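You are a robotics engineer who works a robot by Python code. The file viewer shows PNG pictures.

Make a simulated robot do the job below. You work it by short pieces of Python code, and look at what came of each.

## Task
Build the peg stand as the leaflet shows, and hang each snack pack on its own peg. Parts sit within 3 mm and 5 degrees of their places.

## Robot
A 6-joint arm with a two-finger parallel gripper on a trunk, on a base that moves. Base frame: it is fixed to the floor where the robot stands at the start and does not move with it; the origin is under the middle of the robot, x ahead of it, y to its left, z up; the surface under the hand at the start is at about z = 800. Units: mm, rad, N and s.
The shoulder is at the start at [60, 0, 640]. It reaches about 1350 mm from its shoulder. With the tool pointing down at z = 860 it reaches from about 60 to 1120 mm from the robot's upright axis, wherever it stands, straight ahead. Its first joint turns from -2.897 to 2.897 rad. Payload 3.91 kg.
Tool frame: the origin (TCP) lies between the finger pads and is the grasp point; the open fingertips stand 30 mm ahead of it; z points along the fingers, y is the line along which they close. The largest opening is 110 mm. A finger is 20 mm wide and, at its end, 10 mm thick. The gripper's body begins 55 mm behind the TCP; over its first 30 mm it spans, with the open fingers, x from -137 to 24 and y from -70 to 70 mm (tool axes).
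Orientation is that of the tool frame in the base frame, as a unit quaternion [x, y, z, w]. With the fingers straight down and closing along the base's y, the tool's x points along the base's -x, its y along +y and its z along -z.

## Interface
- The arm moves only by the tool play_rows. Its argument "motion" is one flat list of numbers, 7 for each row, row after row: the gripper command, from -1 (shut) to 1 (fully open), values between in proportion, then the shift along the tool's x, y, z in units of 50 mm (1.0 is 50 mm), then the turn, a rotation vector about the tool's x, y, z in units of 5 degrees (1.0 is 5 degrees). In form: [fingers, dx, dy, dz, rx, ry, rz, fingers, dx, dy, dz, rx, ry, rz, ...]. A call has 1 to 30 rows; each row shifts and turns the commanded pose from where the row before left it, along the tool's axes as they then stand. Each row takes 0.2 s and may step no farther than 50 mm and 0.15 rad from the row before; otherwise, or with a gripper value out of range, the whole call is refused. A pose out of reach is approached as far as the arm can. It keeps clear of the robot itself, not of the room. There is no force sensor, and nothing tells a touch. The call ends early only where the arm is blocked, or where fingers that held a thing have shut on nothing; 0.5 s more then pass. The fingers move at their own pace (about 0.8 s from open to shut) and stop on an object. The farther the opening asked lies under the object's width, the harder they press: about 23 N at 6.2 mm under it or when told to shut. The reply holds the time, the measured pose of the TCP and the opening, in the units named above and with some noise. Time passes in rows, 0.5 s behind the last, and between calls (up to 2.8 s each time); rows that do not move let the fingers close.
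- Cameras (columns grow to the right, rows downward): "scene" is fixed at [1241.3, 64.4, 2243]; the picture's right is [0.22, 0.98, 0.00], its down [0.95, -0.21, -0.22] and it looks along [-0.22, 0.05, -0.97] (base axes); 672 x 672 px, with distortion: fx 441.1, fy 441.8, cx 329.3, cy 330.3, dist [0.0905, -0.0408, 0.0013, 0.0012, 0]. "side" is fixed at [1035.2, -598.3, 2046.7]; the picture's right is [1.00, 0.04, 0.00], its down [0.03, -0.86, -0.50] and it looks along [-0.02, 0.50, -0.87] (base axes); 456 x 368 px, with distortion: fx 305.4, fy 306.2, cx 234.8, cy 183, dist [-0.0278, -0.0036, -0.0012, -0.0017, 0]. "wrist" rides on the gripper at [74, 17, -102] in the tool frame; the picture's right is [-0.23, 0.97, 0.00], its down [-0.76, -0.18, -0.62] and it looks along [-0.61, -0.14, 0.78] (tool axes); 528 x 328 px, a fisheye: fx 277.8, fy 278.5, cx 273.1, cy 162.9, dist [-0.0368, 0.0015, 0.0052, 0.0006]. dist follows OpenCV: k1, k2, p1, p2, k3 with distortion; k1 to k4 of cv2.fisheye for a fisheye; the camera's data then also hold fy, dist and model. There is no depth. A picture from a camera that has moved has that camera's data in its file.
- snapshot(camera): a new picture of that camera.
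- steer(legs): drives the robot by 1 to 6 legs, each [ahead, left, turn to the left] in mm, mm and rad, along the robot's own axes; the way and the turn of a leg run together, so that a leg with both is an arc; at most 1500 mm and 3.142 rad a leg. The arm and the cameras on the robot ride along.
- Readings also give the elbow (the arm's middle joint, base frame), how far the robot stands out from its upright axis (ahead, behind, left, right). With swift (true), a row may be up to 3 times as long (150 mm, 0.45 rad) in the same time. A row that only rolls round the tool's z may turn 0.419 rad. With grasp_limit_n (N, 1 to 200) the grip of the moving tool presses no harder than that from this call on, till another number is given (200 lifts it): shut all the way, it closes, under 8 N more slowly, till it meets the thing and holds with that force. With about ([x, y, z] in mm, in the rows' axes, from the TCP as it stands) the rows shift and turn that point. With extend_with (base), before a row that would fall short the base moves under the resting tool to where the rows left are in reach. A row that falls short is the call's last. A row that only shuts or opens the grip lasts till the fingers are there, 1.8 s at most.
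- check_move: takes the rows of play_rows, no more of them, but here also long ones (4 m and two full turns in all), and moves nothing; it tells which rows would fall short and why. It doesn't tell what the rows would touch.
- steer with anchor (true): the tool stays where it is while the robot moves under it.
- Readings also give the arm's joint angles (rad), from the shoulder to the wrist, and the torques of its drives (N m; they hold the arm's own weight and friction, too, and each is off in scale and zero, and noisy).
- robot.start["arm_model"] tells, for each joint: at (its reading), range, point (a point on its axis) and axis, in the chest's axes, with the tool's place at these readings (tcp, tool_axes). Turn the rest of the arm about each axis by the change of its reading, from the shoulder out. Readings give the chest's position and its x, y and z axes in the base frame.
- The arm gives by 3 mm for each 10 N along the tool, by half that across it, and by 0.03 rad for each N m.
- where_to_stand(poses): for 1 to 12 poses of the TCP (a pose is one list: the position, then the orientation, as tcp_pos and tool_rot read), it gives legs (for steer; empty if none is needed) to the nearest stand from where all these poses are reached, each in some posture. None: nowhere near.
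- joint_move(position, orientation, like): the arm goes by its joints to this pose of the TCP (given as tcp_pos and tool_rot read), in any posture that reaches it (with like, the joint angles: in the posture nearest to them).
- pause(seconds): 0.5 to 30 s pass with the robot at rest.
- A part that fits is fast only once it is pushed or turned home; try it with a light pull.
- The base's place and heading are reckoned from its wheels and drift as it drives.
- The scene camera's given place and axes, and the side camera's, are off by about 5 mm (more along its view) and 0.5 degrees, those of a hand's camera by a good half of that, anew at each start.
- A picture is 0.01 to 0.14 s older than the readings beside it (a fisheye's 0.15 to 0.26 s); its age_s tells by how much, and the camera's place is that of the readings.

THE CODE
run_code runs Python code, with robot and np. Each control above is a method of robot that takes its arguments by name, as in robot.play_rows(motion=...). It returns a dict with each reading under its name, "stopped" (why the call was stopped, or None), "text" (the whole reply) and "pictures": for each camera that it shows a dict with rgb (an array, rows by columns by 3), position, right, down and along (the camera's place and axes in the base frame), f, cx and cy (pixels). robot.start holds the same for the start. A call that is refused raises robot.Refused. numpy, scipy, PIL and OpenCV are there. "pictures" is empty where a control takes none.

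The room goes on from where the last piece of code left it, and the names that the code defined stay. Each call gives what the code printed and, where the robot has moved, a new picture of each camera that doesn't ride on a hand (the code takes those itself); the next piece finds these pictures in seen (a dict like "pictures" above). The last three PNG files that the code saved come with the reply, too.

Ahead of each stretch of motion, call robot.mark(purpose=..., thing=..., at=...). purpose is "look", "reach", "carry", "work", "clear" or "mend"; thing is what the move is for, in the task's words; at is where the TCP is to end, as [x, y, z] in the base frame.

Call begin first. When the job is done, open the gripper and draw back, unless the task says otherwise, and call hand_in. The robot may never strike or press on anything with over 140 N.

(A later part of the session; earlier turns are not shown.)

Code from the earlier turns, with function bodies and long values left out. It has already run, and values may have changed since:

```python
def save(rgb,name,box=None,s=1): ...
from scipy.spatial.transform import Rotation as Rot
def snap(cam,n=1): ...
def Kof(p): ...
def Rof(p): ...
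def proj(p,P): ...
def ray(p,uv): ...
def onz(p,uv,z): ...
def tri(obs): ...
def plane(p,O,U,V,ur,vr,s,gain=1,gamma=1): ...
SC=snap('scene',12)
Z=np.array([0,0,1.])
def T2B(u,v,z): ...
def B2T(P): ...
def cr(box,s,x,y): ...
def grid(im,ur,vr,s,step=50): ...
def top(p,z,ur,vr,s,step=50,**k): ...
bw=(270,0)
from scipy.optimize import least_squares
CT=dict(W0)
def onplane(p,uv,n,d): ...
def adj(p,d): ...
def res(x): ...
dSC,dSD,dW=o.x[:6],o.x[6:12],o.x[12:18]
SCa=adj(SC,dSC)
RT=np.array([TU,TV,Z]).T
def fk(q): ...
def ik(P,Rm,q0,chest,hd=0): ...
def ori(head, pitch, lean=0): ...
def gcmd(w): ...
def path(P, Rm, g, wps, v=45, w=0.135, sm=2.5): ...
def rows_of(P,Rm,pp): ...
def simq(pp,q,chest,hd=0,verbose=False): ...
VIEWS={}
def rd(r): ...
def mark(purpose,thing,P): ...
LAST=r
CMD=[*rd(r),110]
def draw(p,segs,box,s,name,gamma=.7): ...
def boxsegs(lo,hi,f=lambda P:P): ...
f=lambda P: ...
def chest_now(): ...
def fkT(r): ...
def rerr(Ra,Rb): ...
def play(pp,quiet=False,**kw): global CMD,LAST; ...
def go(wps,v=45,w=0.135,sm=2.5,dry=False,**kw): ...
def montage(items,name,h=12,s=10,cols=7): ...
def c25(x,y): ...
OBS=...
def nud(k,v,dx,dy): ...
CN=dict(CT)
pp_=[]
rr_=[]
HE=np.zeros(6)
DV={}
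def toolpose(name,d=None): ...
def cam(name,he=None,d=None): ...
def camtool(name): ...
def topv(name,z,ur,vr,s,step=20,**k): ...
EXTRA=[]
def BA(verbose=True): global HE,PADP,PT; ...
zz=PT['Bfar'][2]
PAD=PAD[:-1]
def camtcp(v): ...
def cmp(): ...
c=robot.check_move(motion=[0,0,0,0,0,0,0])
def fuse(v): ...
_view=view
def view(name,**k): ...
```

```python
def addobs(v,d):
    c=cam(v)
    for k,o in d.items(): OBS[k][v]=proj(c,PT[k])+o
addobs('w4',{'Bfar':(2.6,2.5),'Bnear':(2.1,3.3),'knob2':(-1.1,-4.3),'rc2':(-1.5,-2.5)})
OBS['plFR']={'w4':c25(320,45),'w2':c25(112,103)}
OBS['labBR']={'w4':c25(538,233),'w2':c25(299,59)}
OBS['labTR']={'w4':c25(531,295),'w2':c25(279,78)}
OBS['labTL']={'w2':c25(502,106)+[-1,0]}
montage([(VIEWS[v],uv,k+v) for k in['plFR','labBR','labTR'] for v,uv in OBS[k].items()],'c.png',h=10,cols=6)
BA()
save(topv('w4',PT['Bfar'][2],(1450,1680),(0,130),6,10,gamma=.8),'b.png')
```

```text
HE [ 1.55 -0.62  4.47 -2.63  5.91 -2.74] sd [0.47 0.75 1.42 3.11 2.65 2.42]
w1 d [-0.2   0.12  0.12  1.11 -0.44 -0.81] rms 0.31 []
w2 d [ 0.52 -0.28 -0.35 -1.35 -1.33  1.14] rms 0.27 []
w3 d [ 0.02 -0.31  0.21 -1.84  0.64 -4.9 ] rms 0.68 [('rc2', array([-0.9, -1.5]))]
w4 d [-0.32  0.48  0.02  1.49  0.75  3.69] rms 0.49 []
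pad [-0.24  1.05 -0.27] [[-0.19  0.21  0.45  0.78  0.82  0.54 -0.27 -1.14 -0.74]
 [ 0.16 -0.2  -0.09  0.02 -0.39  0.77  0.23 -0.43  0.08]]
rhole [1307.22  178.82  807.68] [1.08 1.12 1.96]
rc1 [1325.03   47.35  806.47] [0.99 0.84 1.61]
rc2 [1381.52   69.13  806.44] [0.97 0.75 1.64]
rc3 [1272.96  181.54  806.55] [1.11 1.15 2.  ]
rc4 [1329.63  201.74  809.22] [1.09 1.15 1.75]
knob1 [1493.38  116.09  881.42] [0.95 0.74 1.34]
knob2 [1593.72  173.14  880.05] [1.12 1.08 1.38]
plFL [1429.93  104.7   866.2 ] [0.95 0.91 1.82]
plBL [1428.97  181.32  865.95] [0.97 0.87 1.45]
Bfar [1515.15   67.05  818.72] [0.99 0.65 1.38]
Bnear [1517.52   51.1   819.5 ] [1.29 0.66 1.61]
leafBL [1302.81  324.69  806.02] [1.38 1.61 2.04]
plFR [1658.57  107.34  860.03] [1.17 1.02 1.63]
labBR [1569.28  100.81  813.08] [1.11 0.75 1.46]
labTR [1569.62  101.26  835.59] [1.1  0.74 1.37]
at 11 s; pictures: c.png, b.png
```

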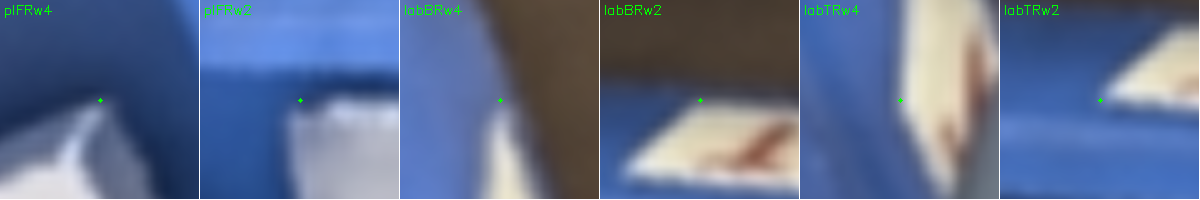

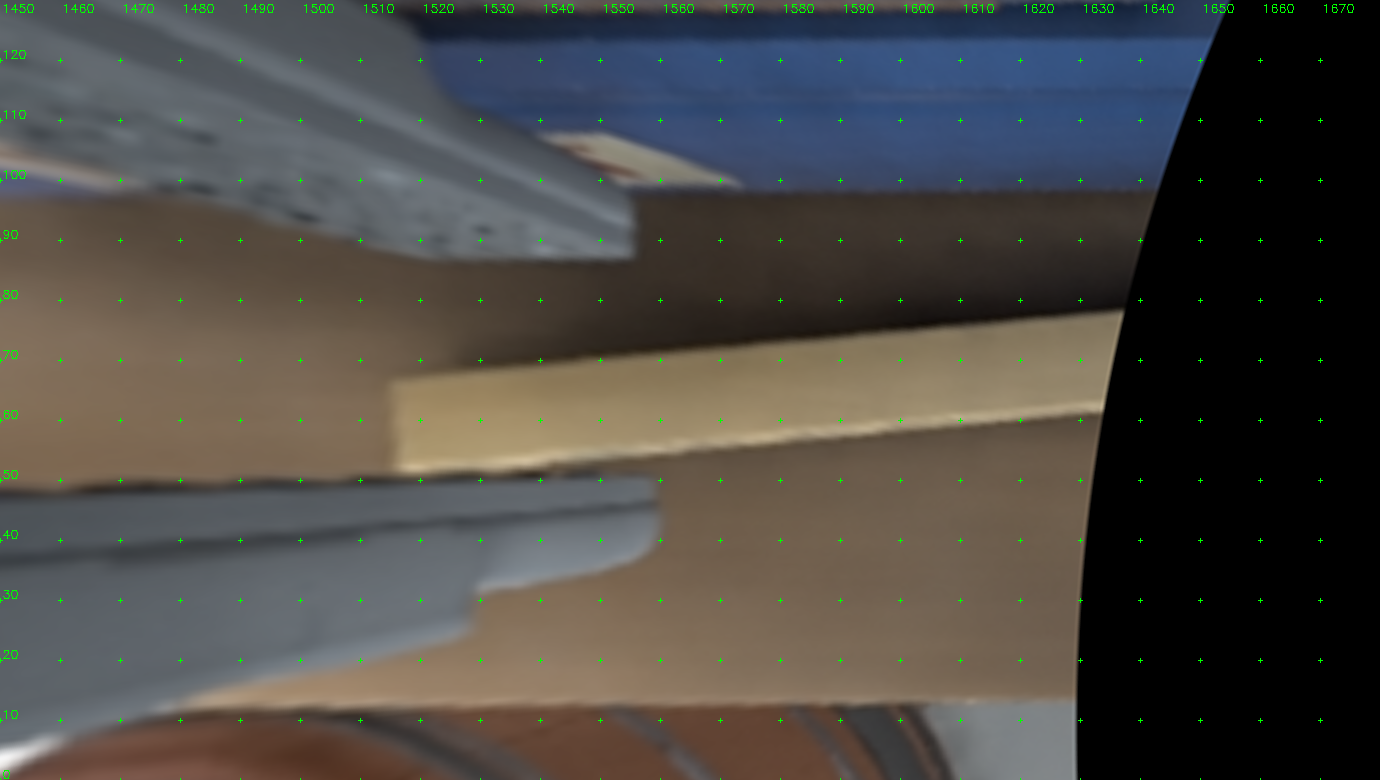

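```python
def grip(wd,n=1,**kw):
    return play([(CMD[0],CMD[1],wd)]*n,**kw)
go([((1594,66.3,835.5),None,None)],v=25); view('w5',show=False)
grip(0); view('w6');
save(np.vstack([topv(w,818.5,(1490,1680),(20,110),6,10,gamma=.8) for w in('w5','w6')]),'b.png')
```

```text
t 12.4 cmd [1594.    66.3  835.5] dP [ 0.57 -1.09  0.7 ] dR [-0.66  0.    1.49] | fk [-3.17 -0.78  2.08] [1.22 0.27 3.9 ] w 26.0 stop None
   q [0.188, 0.569, 0.0, 1.234, 0.15, 1.651, -2.704] tau [-0.05, -61.99, -2.38, -21.13, 0.28, 1.18, 0.44] chest [498.8, -259.5, 638.8]
w5 cam-cmd [-2.28  0.46 -0.09] [-0.52  1.47  1.76]
t 13.0 cmd [1594.    66.3  835.5] dP [-0.32 -0.54 -0.6 ] dR [1.6  0.6  3.65] | fk [-2.31 -1.76  3.23] [3.3  1.31 2.67] w 15.1 stop None
   q [0.19, 0.569, 0.0, 1.232, 0.152, 1.653, -2.705] tau [0.11, -61.68, -1.45, -21.11, 0.3, 1.19, 0.28] chest [498.8, -259.5, 638.8]
w6 cam-cmd [-1.68  0.31 -0.04] [0.24 1.85 2.64]
at 13 s; pictures: scene, side, w6.png, b.png
```

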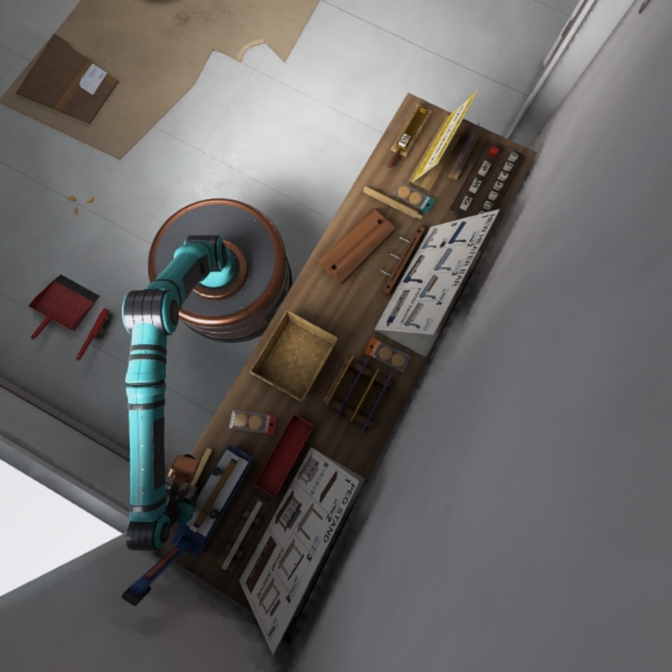

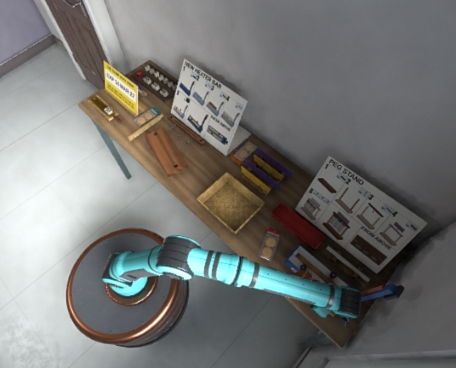

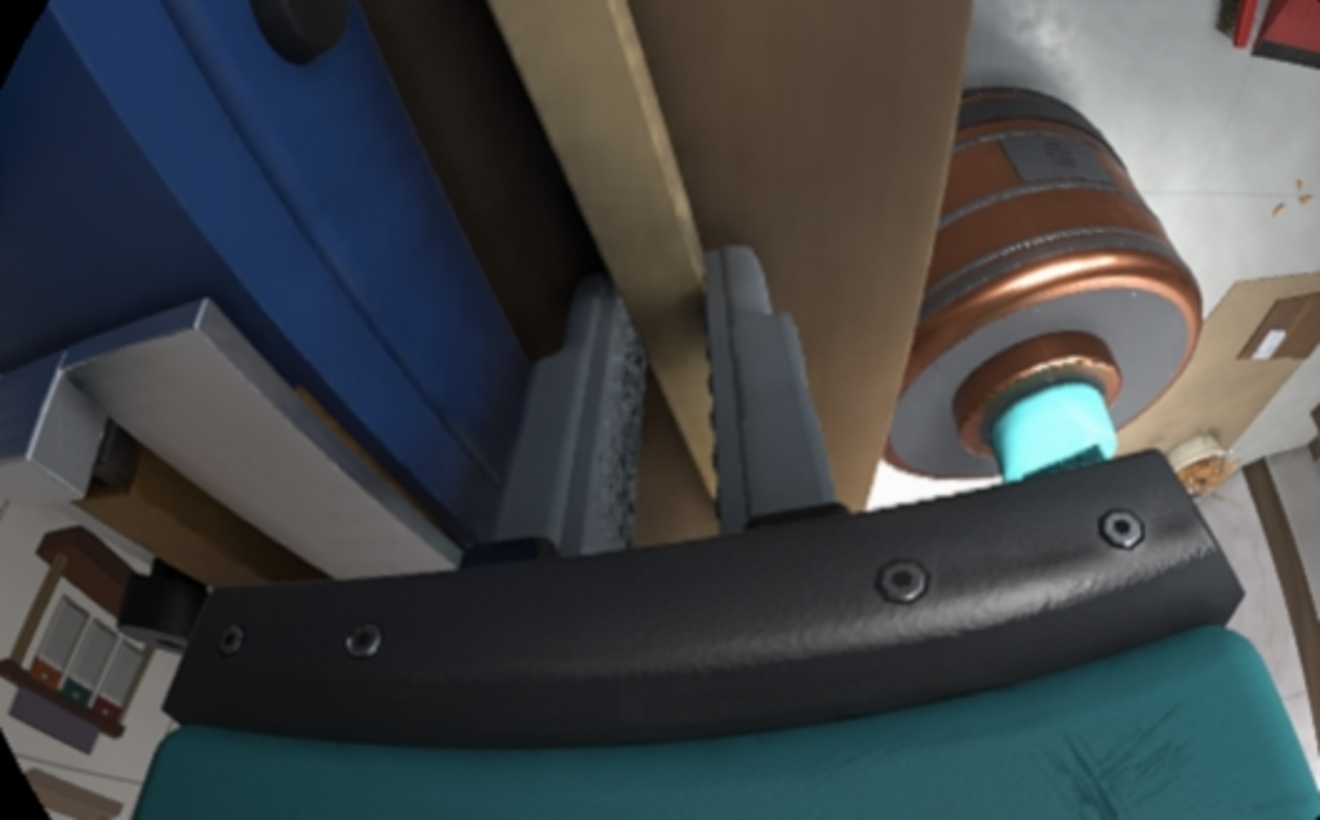

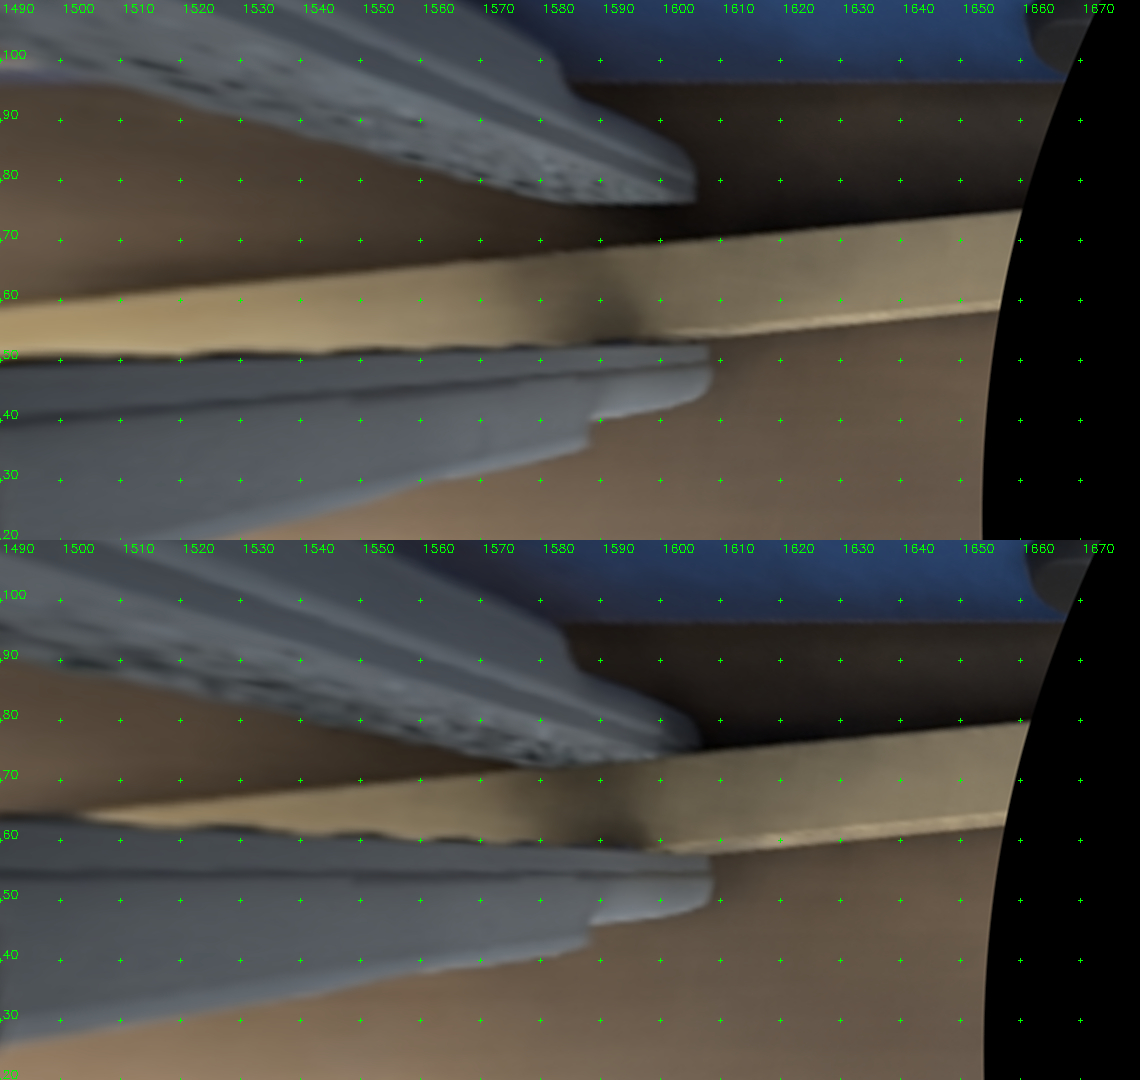

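```python
def fixed(n=10):
    global SCn,SDn
    SCn=adj(snap('scene',n),dSC); SDn=adj(snap('side',n),dSD)
fixed()
save(np.vstack([top(p,818,(1400,1780),(-10,130),4,20,gamma=.7) for p in(SCa,SCn)]),'a.png')
df=np.abs(SCn['rgbf']-SC['rgbf']*SCn['rgbf'][400:,400:].mean()/SC['rgbf'][400:,400:].mean()); save(np.clip(df*4,0,255).astype(np.uint8),'b.png',(100,70,560,672),2)
save(VIEWS['w5']['rgb'],'c.png',s=2.5)
```

```text
at 13 s; pictures: a.png, b.png, c.png
```

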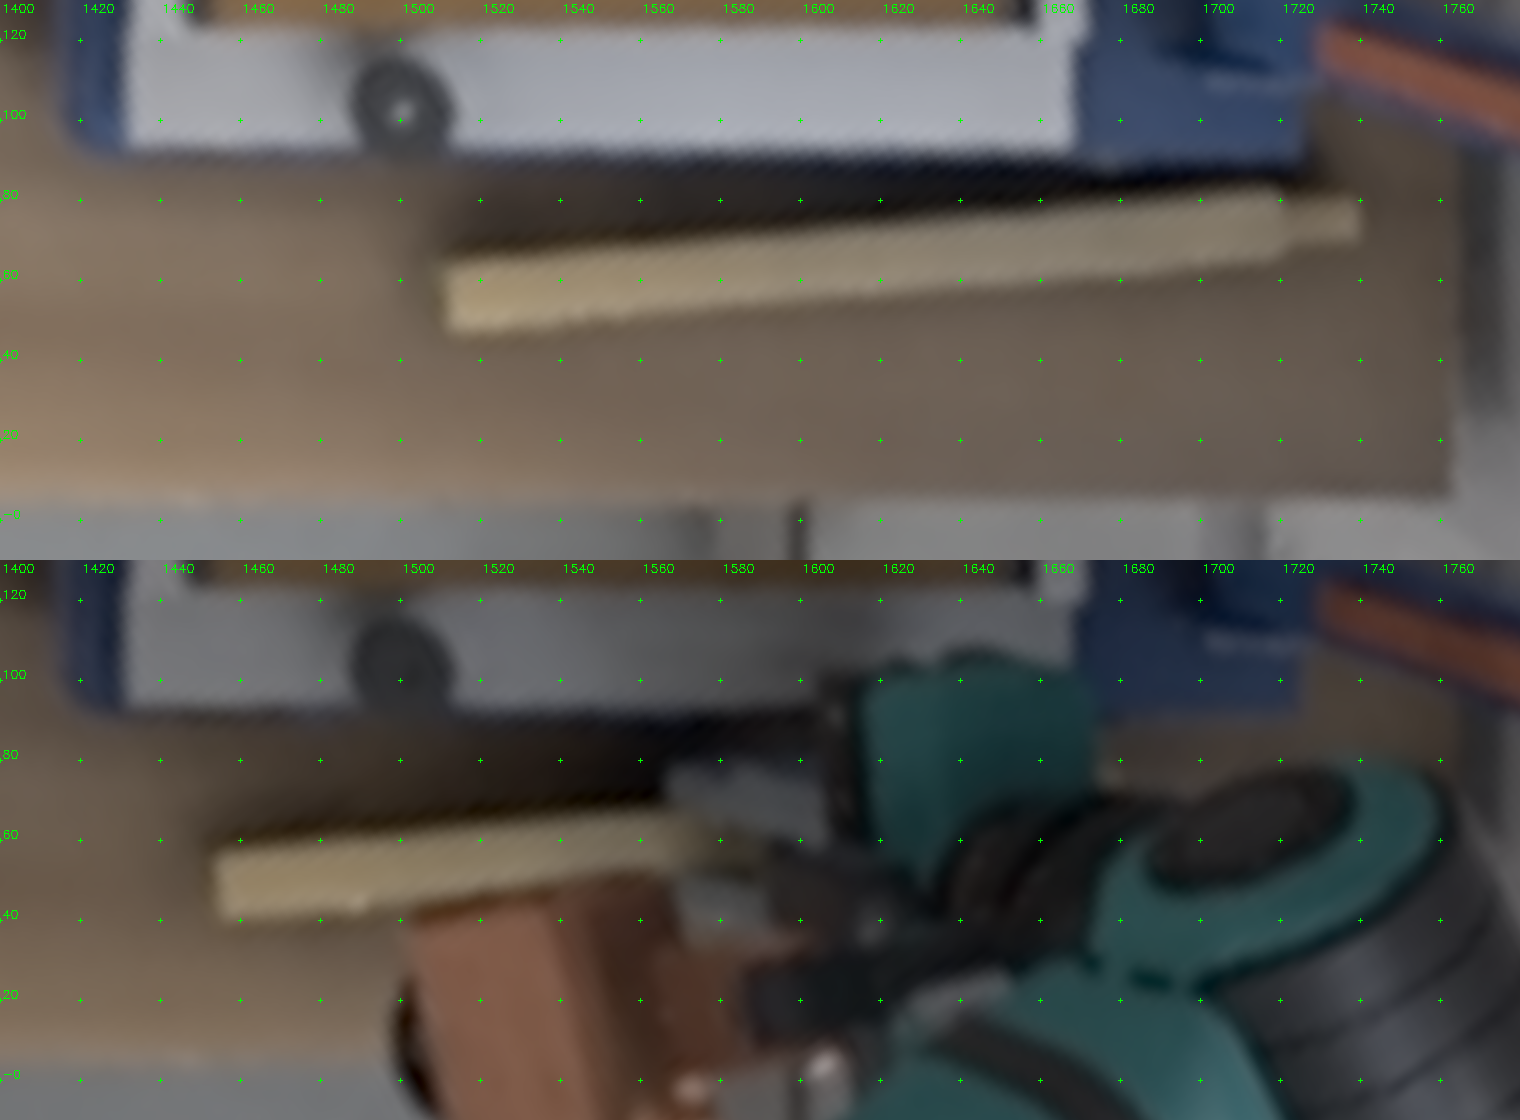

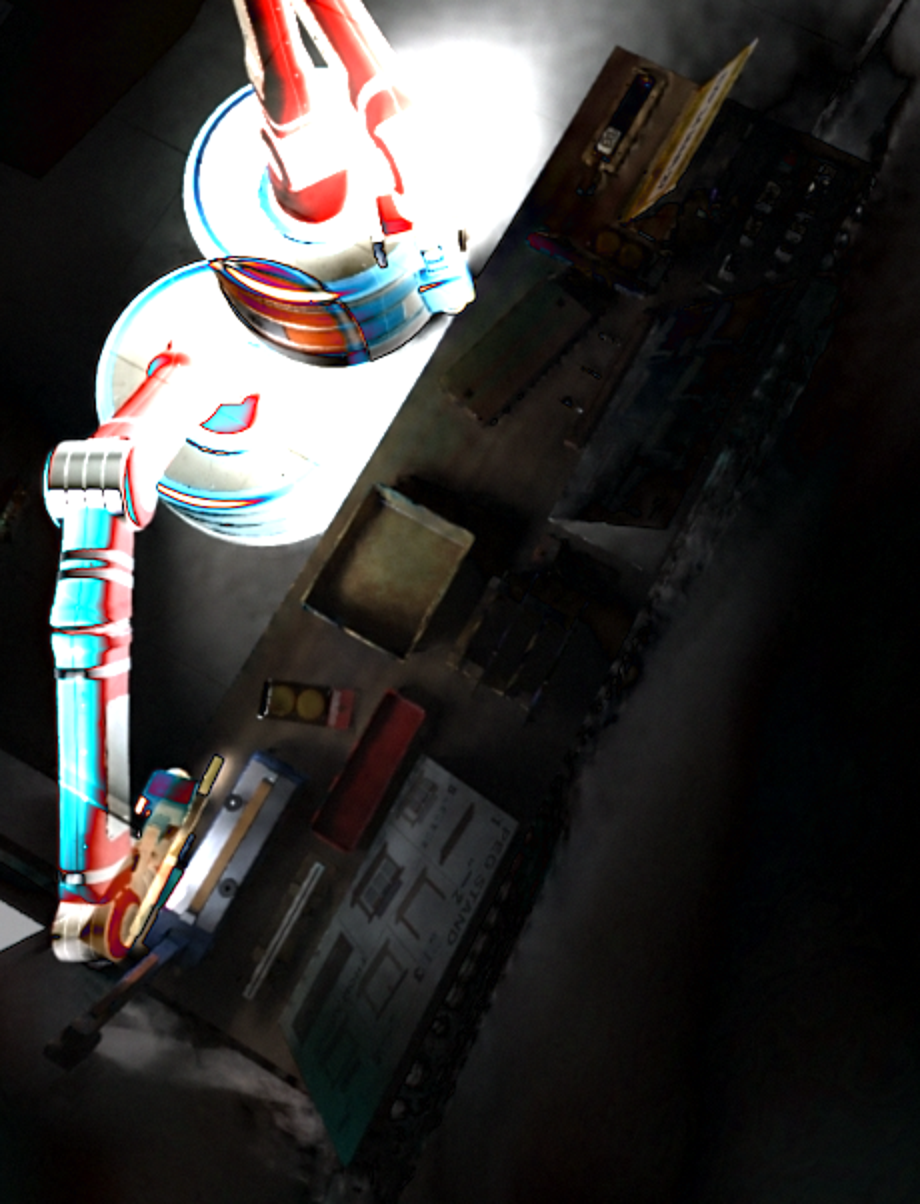

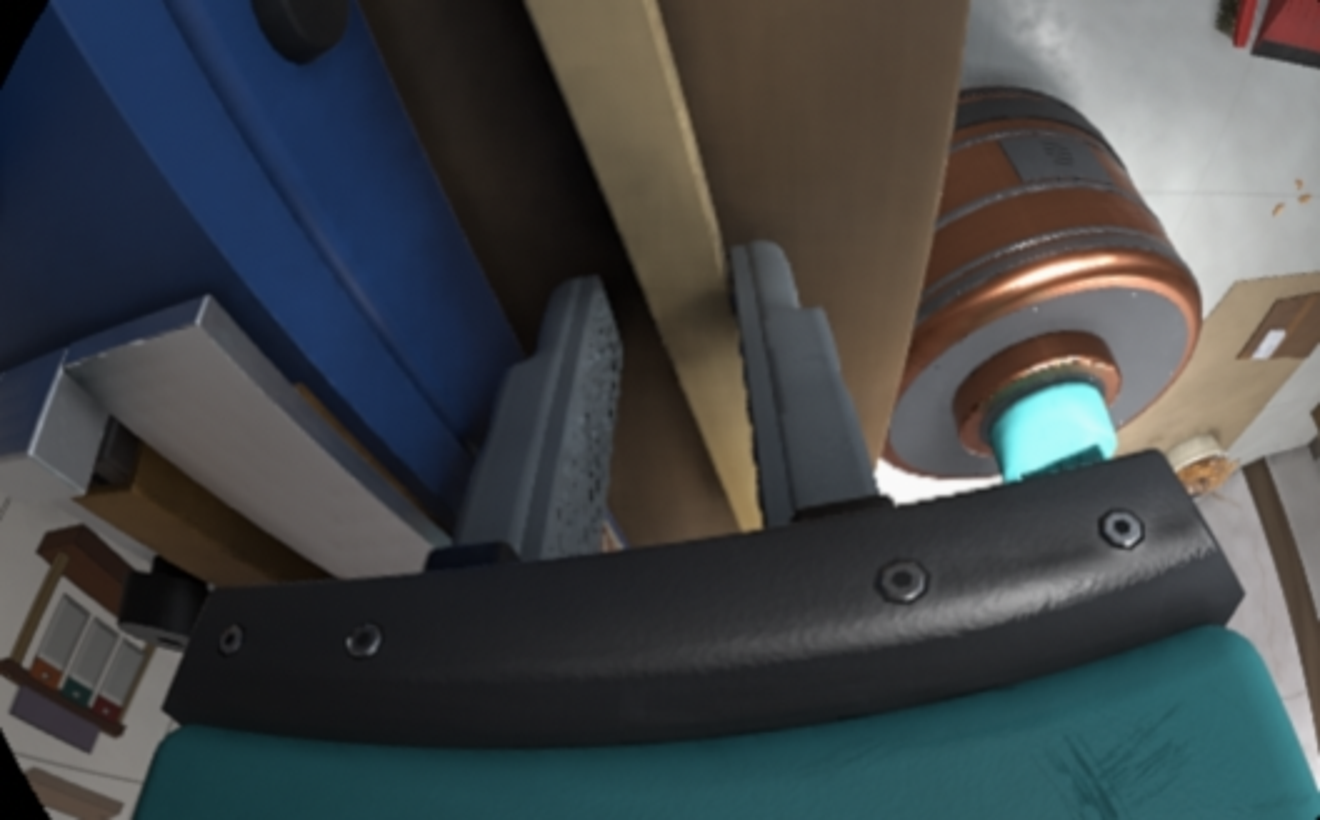

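```python
mark('mend','far post of the peg stand',(1517.5,59.6,835.5))
grip(25,quiet=True)
go([((1555,63,839),None,None),((1517.5,59.6,835.5),None,None)],v=30); view('w7',show=False)
fixed(4)
save(np.vstack([topv('w7',818.5,(1420,1620),(20,110),6,10,gamma=.8),top(SCn,818,(1420,1620),(20,110),6,10,gamma=.7)]),'b.png')
```

```text
t 13.6 cmd [1594.    66.3  835.5] dP [-0.38 -0.32 -0.6 ] dR [0.69 2.73 3.14] | fk [-2.83 -0.2   1.46] [2.21 3.1  4.57] w 24.8 stop None
t 15.3 cmd [1517.5   59.6  835.5] dP [-1.66  0.52  0.2 ] dR [0.69 2.73 3.14] | fk [-2.81 -0.24  1.96] [2.61 2.83 4.81] w 24.8 stop None
   q [0.148, 0.449, 0.0, 1.429, 0.164, 1.573, -2.679] tau [-0.01, -56.22, -1.45, -20.6, 0.54, 1.19, 0.42] chest [498.5, -259.3, 638.9]
w7 cam-cmd [-0.62 -0.02  1.05] [-0.27  1.84  3.96]
at 15 s; pictures: scene, side, b.png
```

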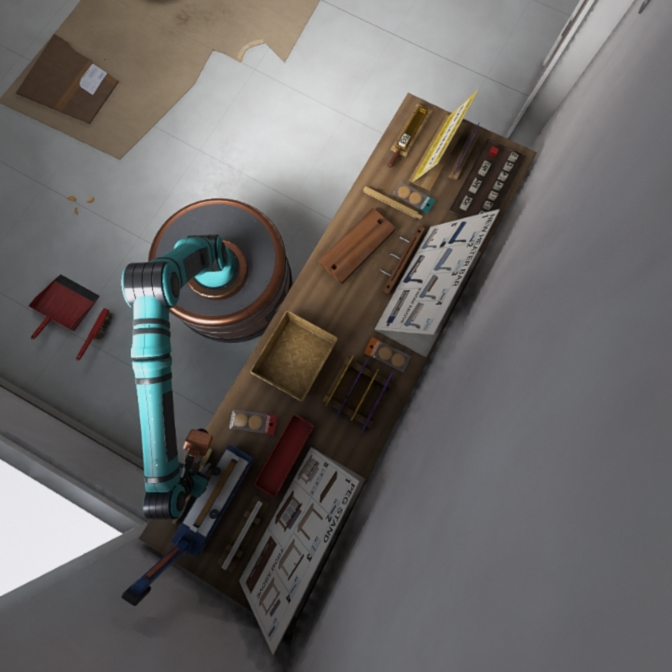

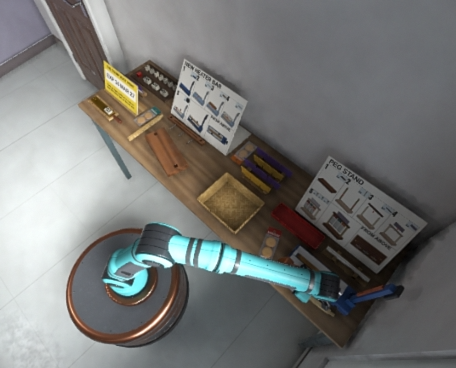

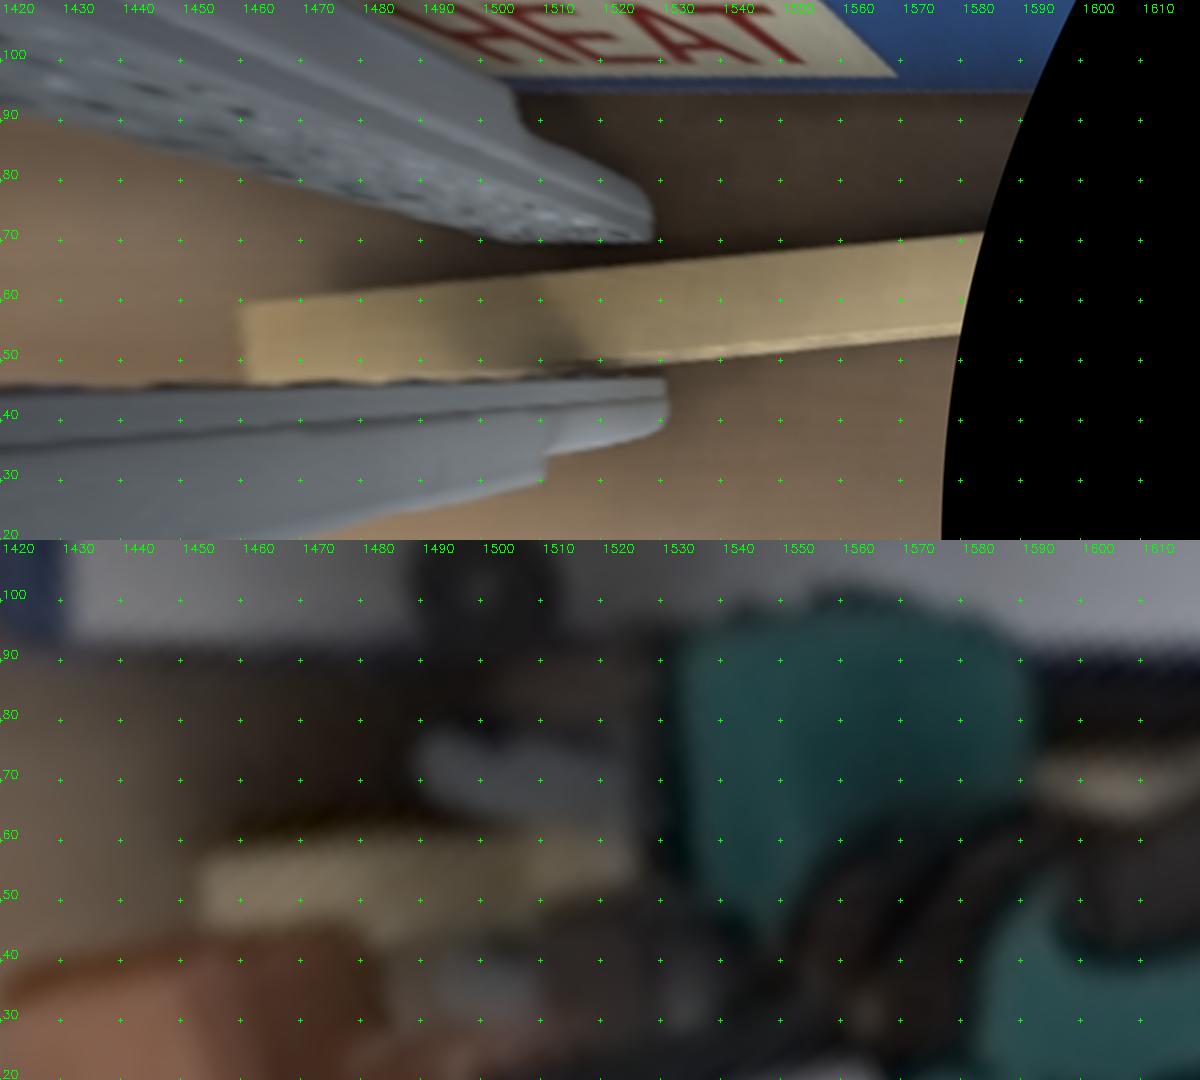

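```python
grip(0); view('w8',show=False)
def camat(P,Rm,img):
    c=adj(CN,HE); c['position']=np.array(P)+Rm@c['position']
    for k in['right','down','along']: c[k]=Rm@c[k]
    c['rgbf']=VIEWS[img]['rgbf']; return c
def rz(a): return Rot.from_euler('z',a,degrees=True).as_matrix()
def basesegs(c=(641,131,830),a=-14.7):
    f=lambda P:np.array(c)+rz(a)@P
    return boxsegs((-135,-55,-28),(135,55,0),f)+boxsegs((106.5,-8.5,0),(123.5,8.5,0),f)+boxsegs((-123.5,-8.5,0),(-106.5,8.5,0),f)
draw(camat((900,-20,1010),ori(76,45),'w8'),basesegs(),(0,0,528,328),2,'a.png')
draw(camat((775,25,935),ori(75.3,70),'w8'),basesegs(),(0,0,528,328),2,'b.png')
draw(camat((746,77,897),ori(75.3,70),'w8'),basesegs(),(0,0,528,328),2,'c.png')
go([((1515,50,900),None,None),((1440,10,980),None,None),((900,-20,1010),ori(76,45),None),((775,25,935),ori(75.3,70),None),((746,77,860),None,None)],dry=True);
```

```text
t 15.8 cmd [1517.5   59.6  835.5] dP [-1.74  0.31  0.2 ] dR [0.69 2.73 3.14] | fk [-2.89 -0.17  2.04] [2.64 2.72 4.91] w 15.0 stop None
   q [0.148, 0.449, 0.0, 1.429, 0.164, 1.573, -2.679] tau [0.2, -55.0, -1.67, -21.52, 0.42, 1.2, 0.29] chest [498.5, -259.3, 638.9]
w8 cam-cmd [-0.69 -0.17  1.04] [-0.17  2.69  4.16]
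rows 25 err 0.0000 end [-1.43 -0.29  2.5  -1.71  0.79 -1.  ] maxstep [0.18 0.09 0.1  0.35 0.09 0.4 ] margin [ 1.43  0.84  0.06  1.15  0.3  -0.01]
at 16 s; pictures: scene, side, a.png, b.png, c.png
```

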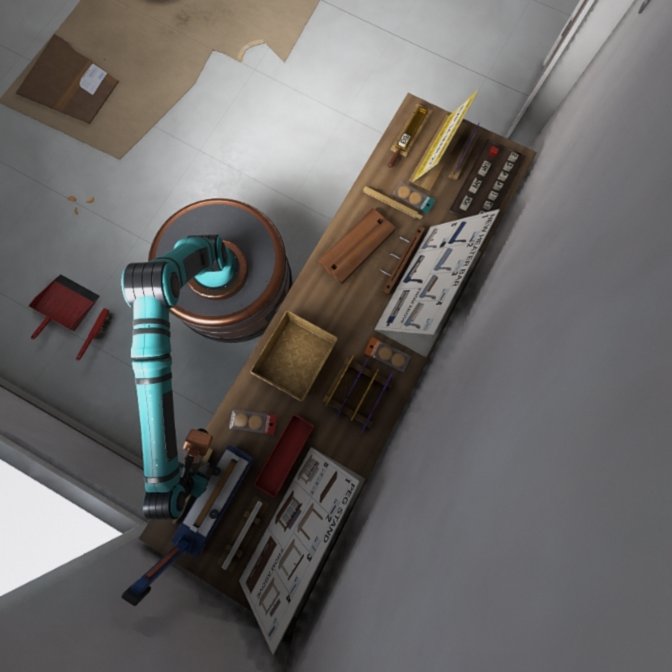

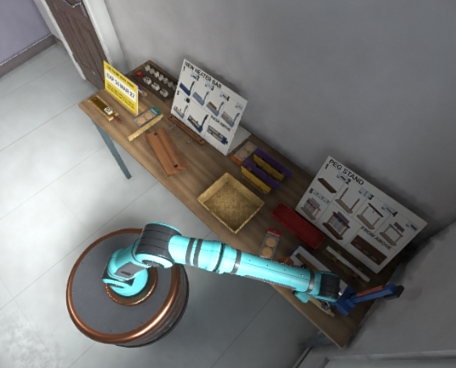

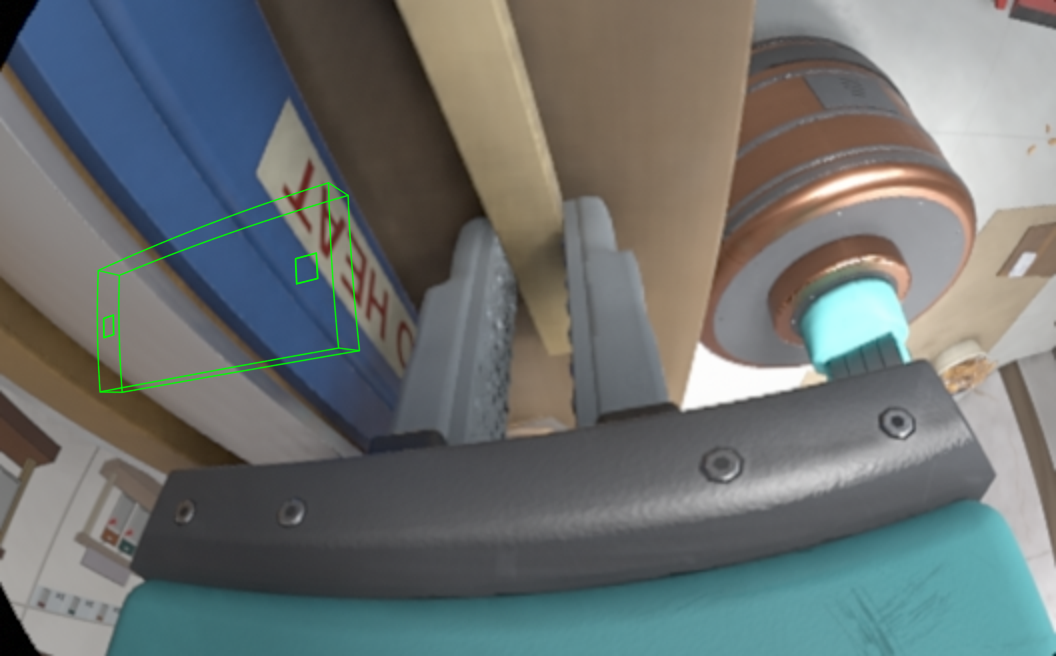

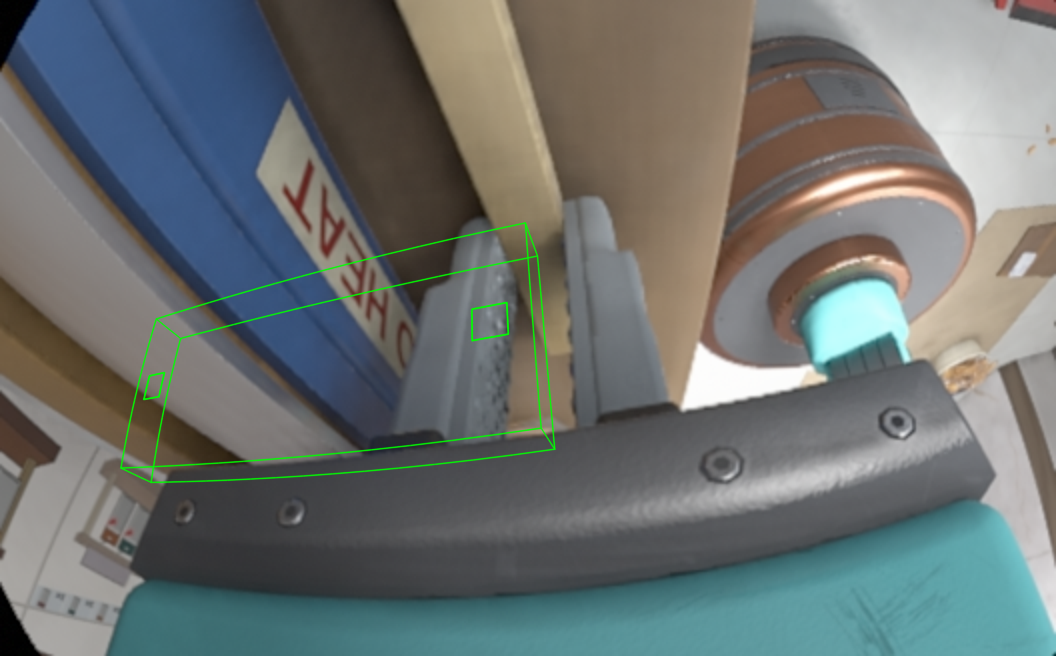

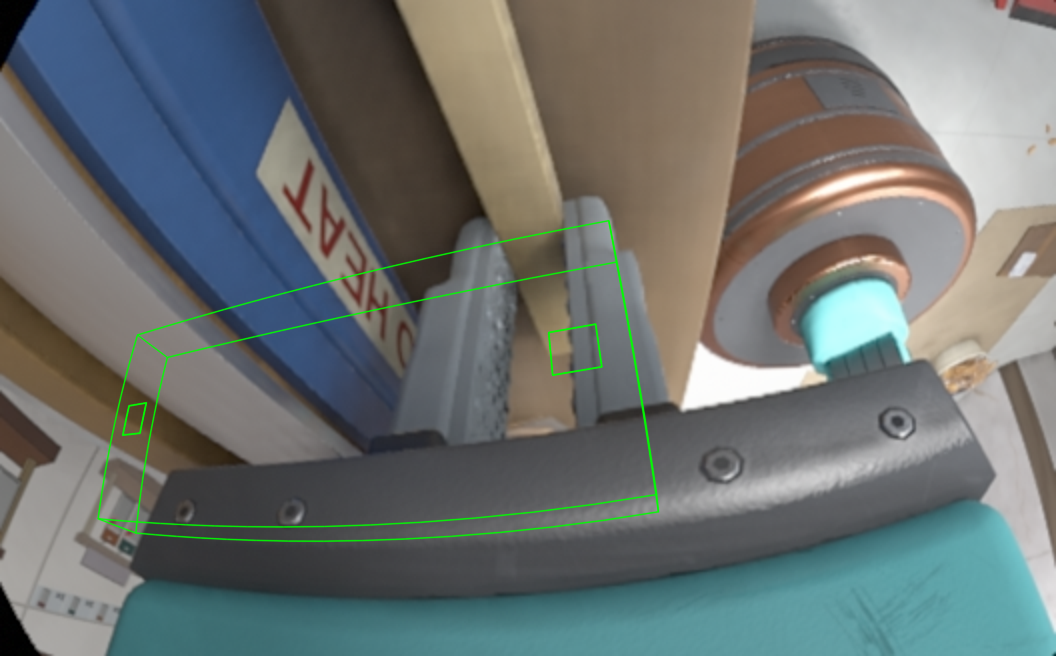

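```python
wp1=[((1515,50,900),None,None),((1440,25,975),ori(5,-14),None),((1150,40,1020),ori(25,12),None),((930,50,1000),ori(55,45),None)]
wp2=[((830,62,945),ori(72,66),None)]
go(wp1+wp2+[((746,77,900),ori(75.3,70),None),((746,77,860),None,None)],dry=True)
pp=path(*CMD,wp1+wp2); print(robot.check_move(motion=[float(a) for r_ in rows_of(CMD[0],CMD[1],pp) for a in r_])['text'])
```

```text
rows 26 err 0.0000 end [-1.43 -0.29  2.5  -1.71  0.79 -1.  ] maxstep [0.11 0.08 0.07 0.22 0.09 0.21] margin [1.43 0.99 0.06 1.15 0.35 0.32]
every row is in reach
at 16 s; pictures: scene, side
```

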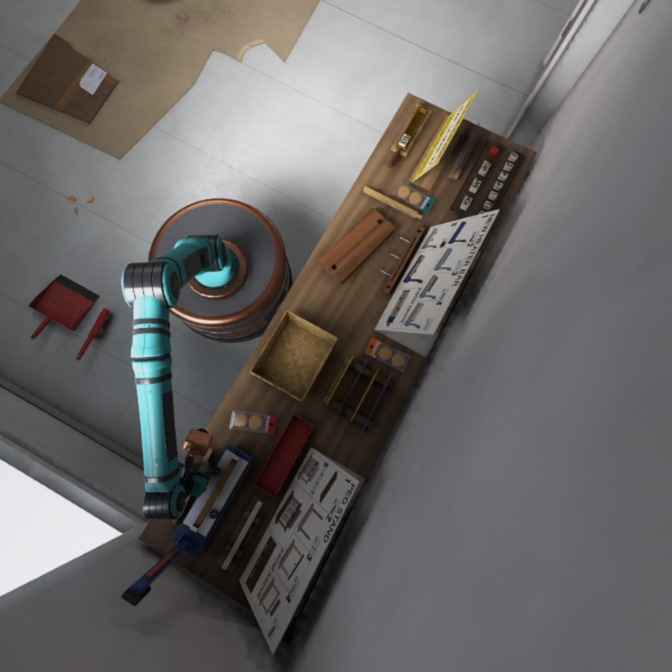

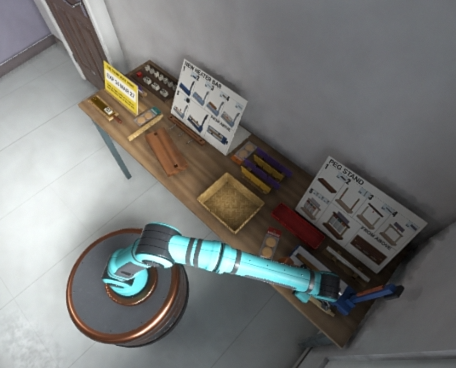

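```python
mark('carry','post, to the right socket of the base',(746,77,865))
go(wp1); view('w9')
go(wp2); view('w10');
```

```text
t 20.1 cmd [ 930.   50. 1000.] dP [-0.8   0.42  1.8 ] dR [-2.26 -1.85  2.5 ] | fk [-2.13 -1.65  2.92] [-0.48 -3.66  3.17] w 15.0 stop None
   q [-0.965, -0.457, 0.0, 2.194, -0.66, 0.883, -2.121] tau [0.12, 1.42, -1.51, -23.27, -0.45, -0.56, 0.19] chest [496.3, -259.9, 639.1]
w9 cam-cmd [-2.64  1.94  1.67] [-2.7  -3.02  1.4 ]
t 22.3 cmd [830.  62. 945.] dP [-0.56 -0.17  1.  ] dR [-1.59 -1.3   2.96] | fk [-1.96 -1.34  2.66] [ 2.79 -3.22  1.52] w 15.0 stop None
   q [-1.234, -0.466, 0.0, 2.417, -1.375, 0.649, -1.485] tau [0.6, 2.26, -1.83, -22.58, -0.39, 0.36, 0.3] chest [496.3, -260.0, 639.1]
w10 cam-cmd [-1.81  0.84  1.69] [ 2.52 -3.18  1.65]
at 22 s; pictures: scene, side, w9.png, w10.png
```

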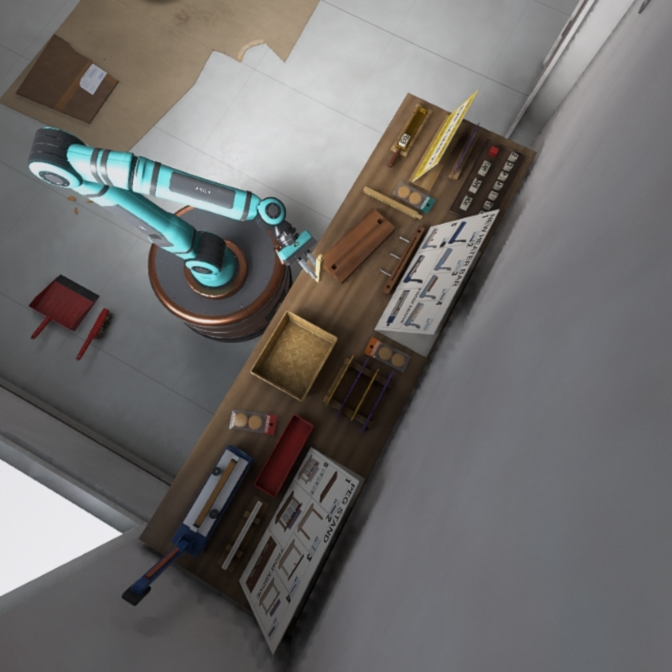

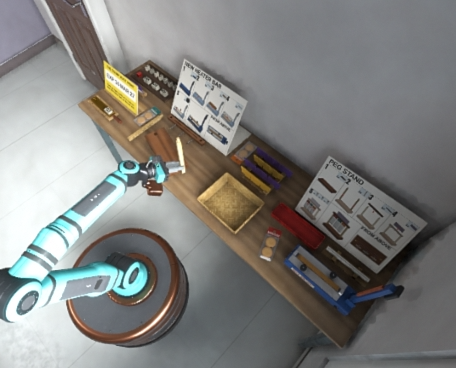

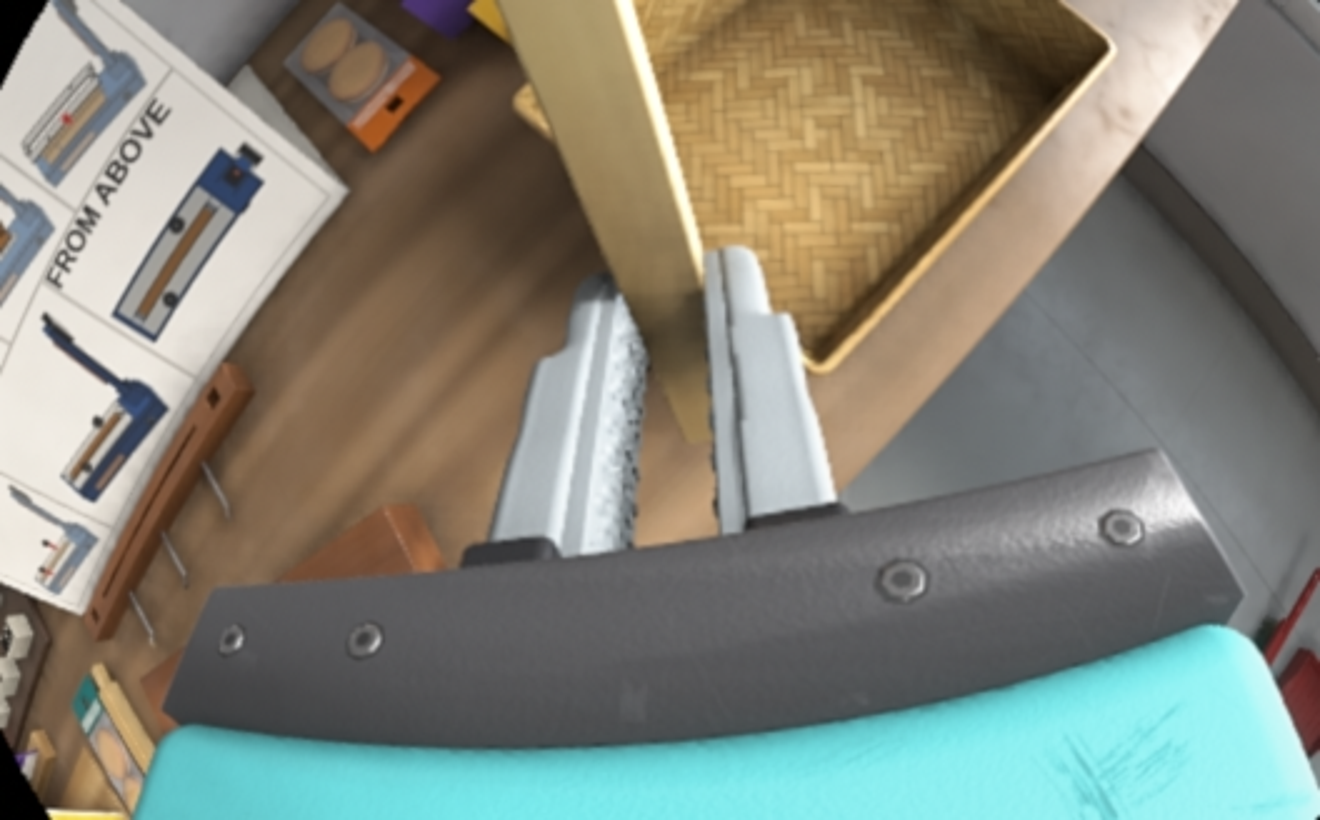

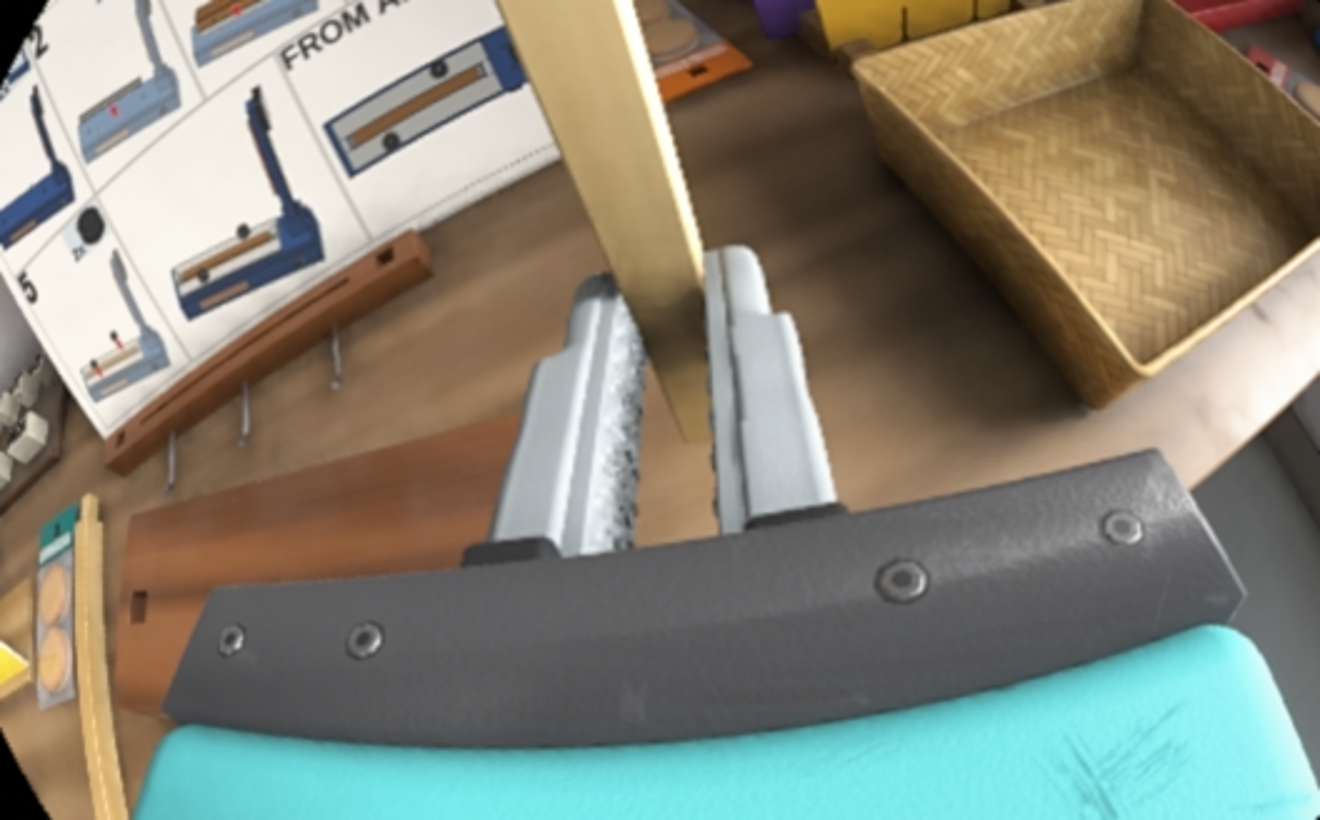

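```python
def c6(x,y): return np.array(cr(bw,6,x,y))
NEW={
'barL':{'w0':c6(1327,371),'w9':c25(97,617),'w10':c25(120,439)},
'barR':{'w9':c25(213,398),'w10':c25(384,257)},
'hL':{'w0':c6(1005,175),'w10':c25(138,606)},
'baseBL':{'w0':c6(1152,298),'w9':c25(141,680),'w10':c25(130,516)},
'baseBR':{'w0':c6(381,934),'w9':c25(383,505)},
'lk1':{'w0':c6(1244,786),'w9':c25(86,467),'w10':c25(203,276)},
'lk2':{'w0':c6(1178,902),'w9':c25(97,422),'w10':c25(243,231)},
'lk3':{'w9':c25(170,299),'w10':c25(391,141)},
'lk4':{'w9':c25(177,225),'w10':c25(438,68)},
'lk5':{'w0':c6(1431,584),'w10':c25(113,334)},
'lk6':{'w0':c6(1472,498),'w10':c25(93,363)},
'leaf2BL':{'w0':c6(1407,308),'w9':c25(82,614),'w10':c25(104,440)},
'peg1':{'w0':c6(1122,350),'w9':c25(153,643),'w10':c25(168,490)},
'peg2':{'w0':c6(982,545),'w9':c25(186,585),'w10':c25(243,443)},
'ohole':{'w1':c25(1226,49),'w9':c25(394,102),'w10':c25(698,71)},
'oc1':{'w1':c25(1196,68),'w9':c25(440,78),'w10':c25(754,65)},
'oc2':{'w1':c25(1235,3),'w9':c25(372,153)},
'tealhole':{'w0':c6(1450,46),'w10':c25(57,527)},
'tealc':{'w0':c6(1423,145),'w10':c25(77,504)},
}
def showobs(D,name='a.png',**k): montage([(VIEWS[v],uv,kk+' '+v) for kk,o in D.items() for v,uv in o.items()],name,h=10,s=10,cols=8)
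showobs(NEW)
```

```text
at 22 s; pictures: a.png
```

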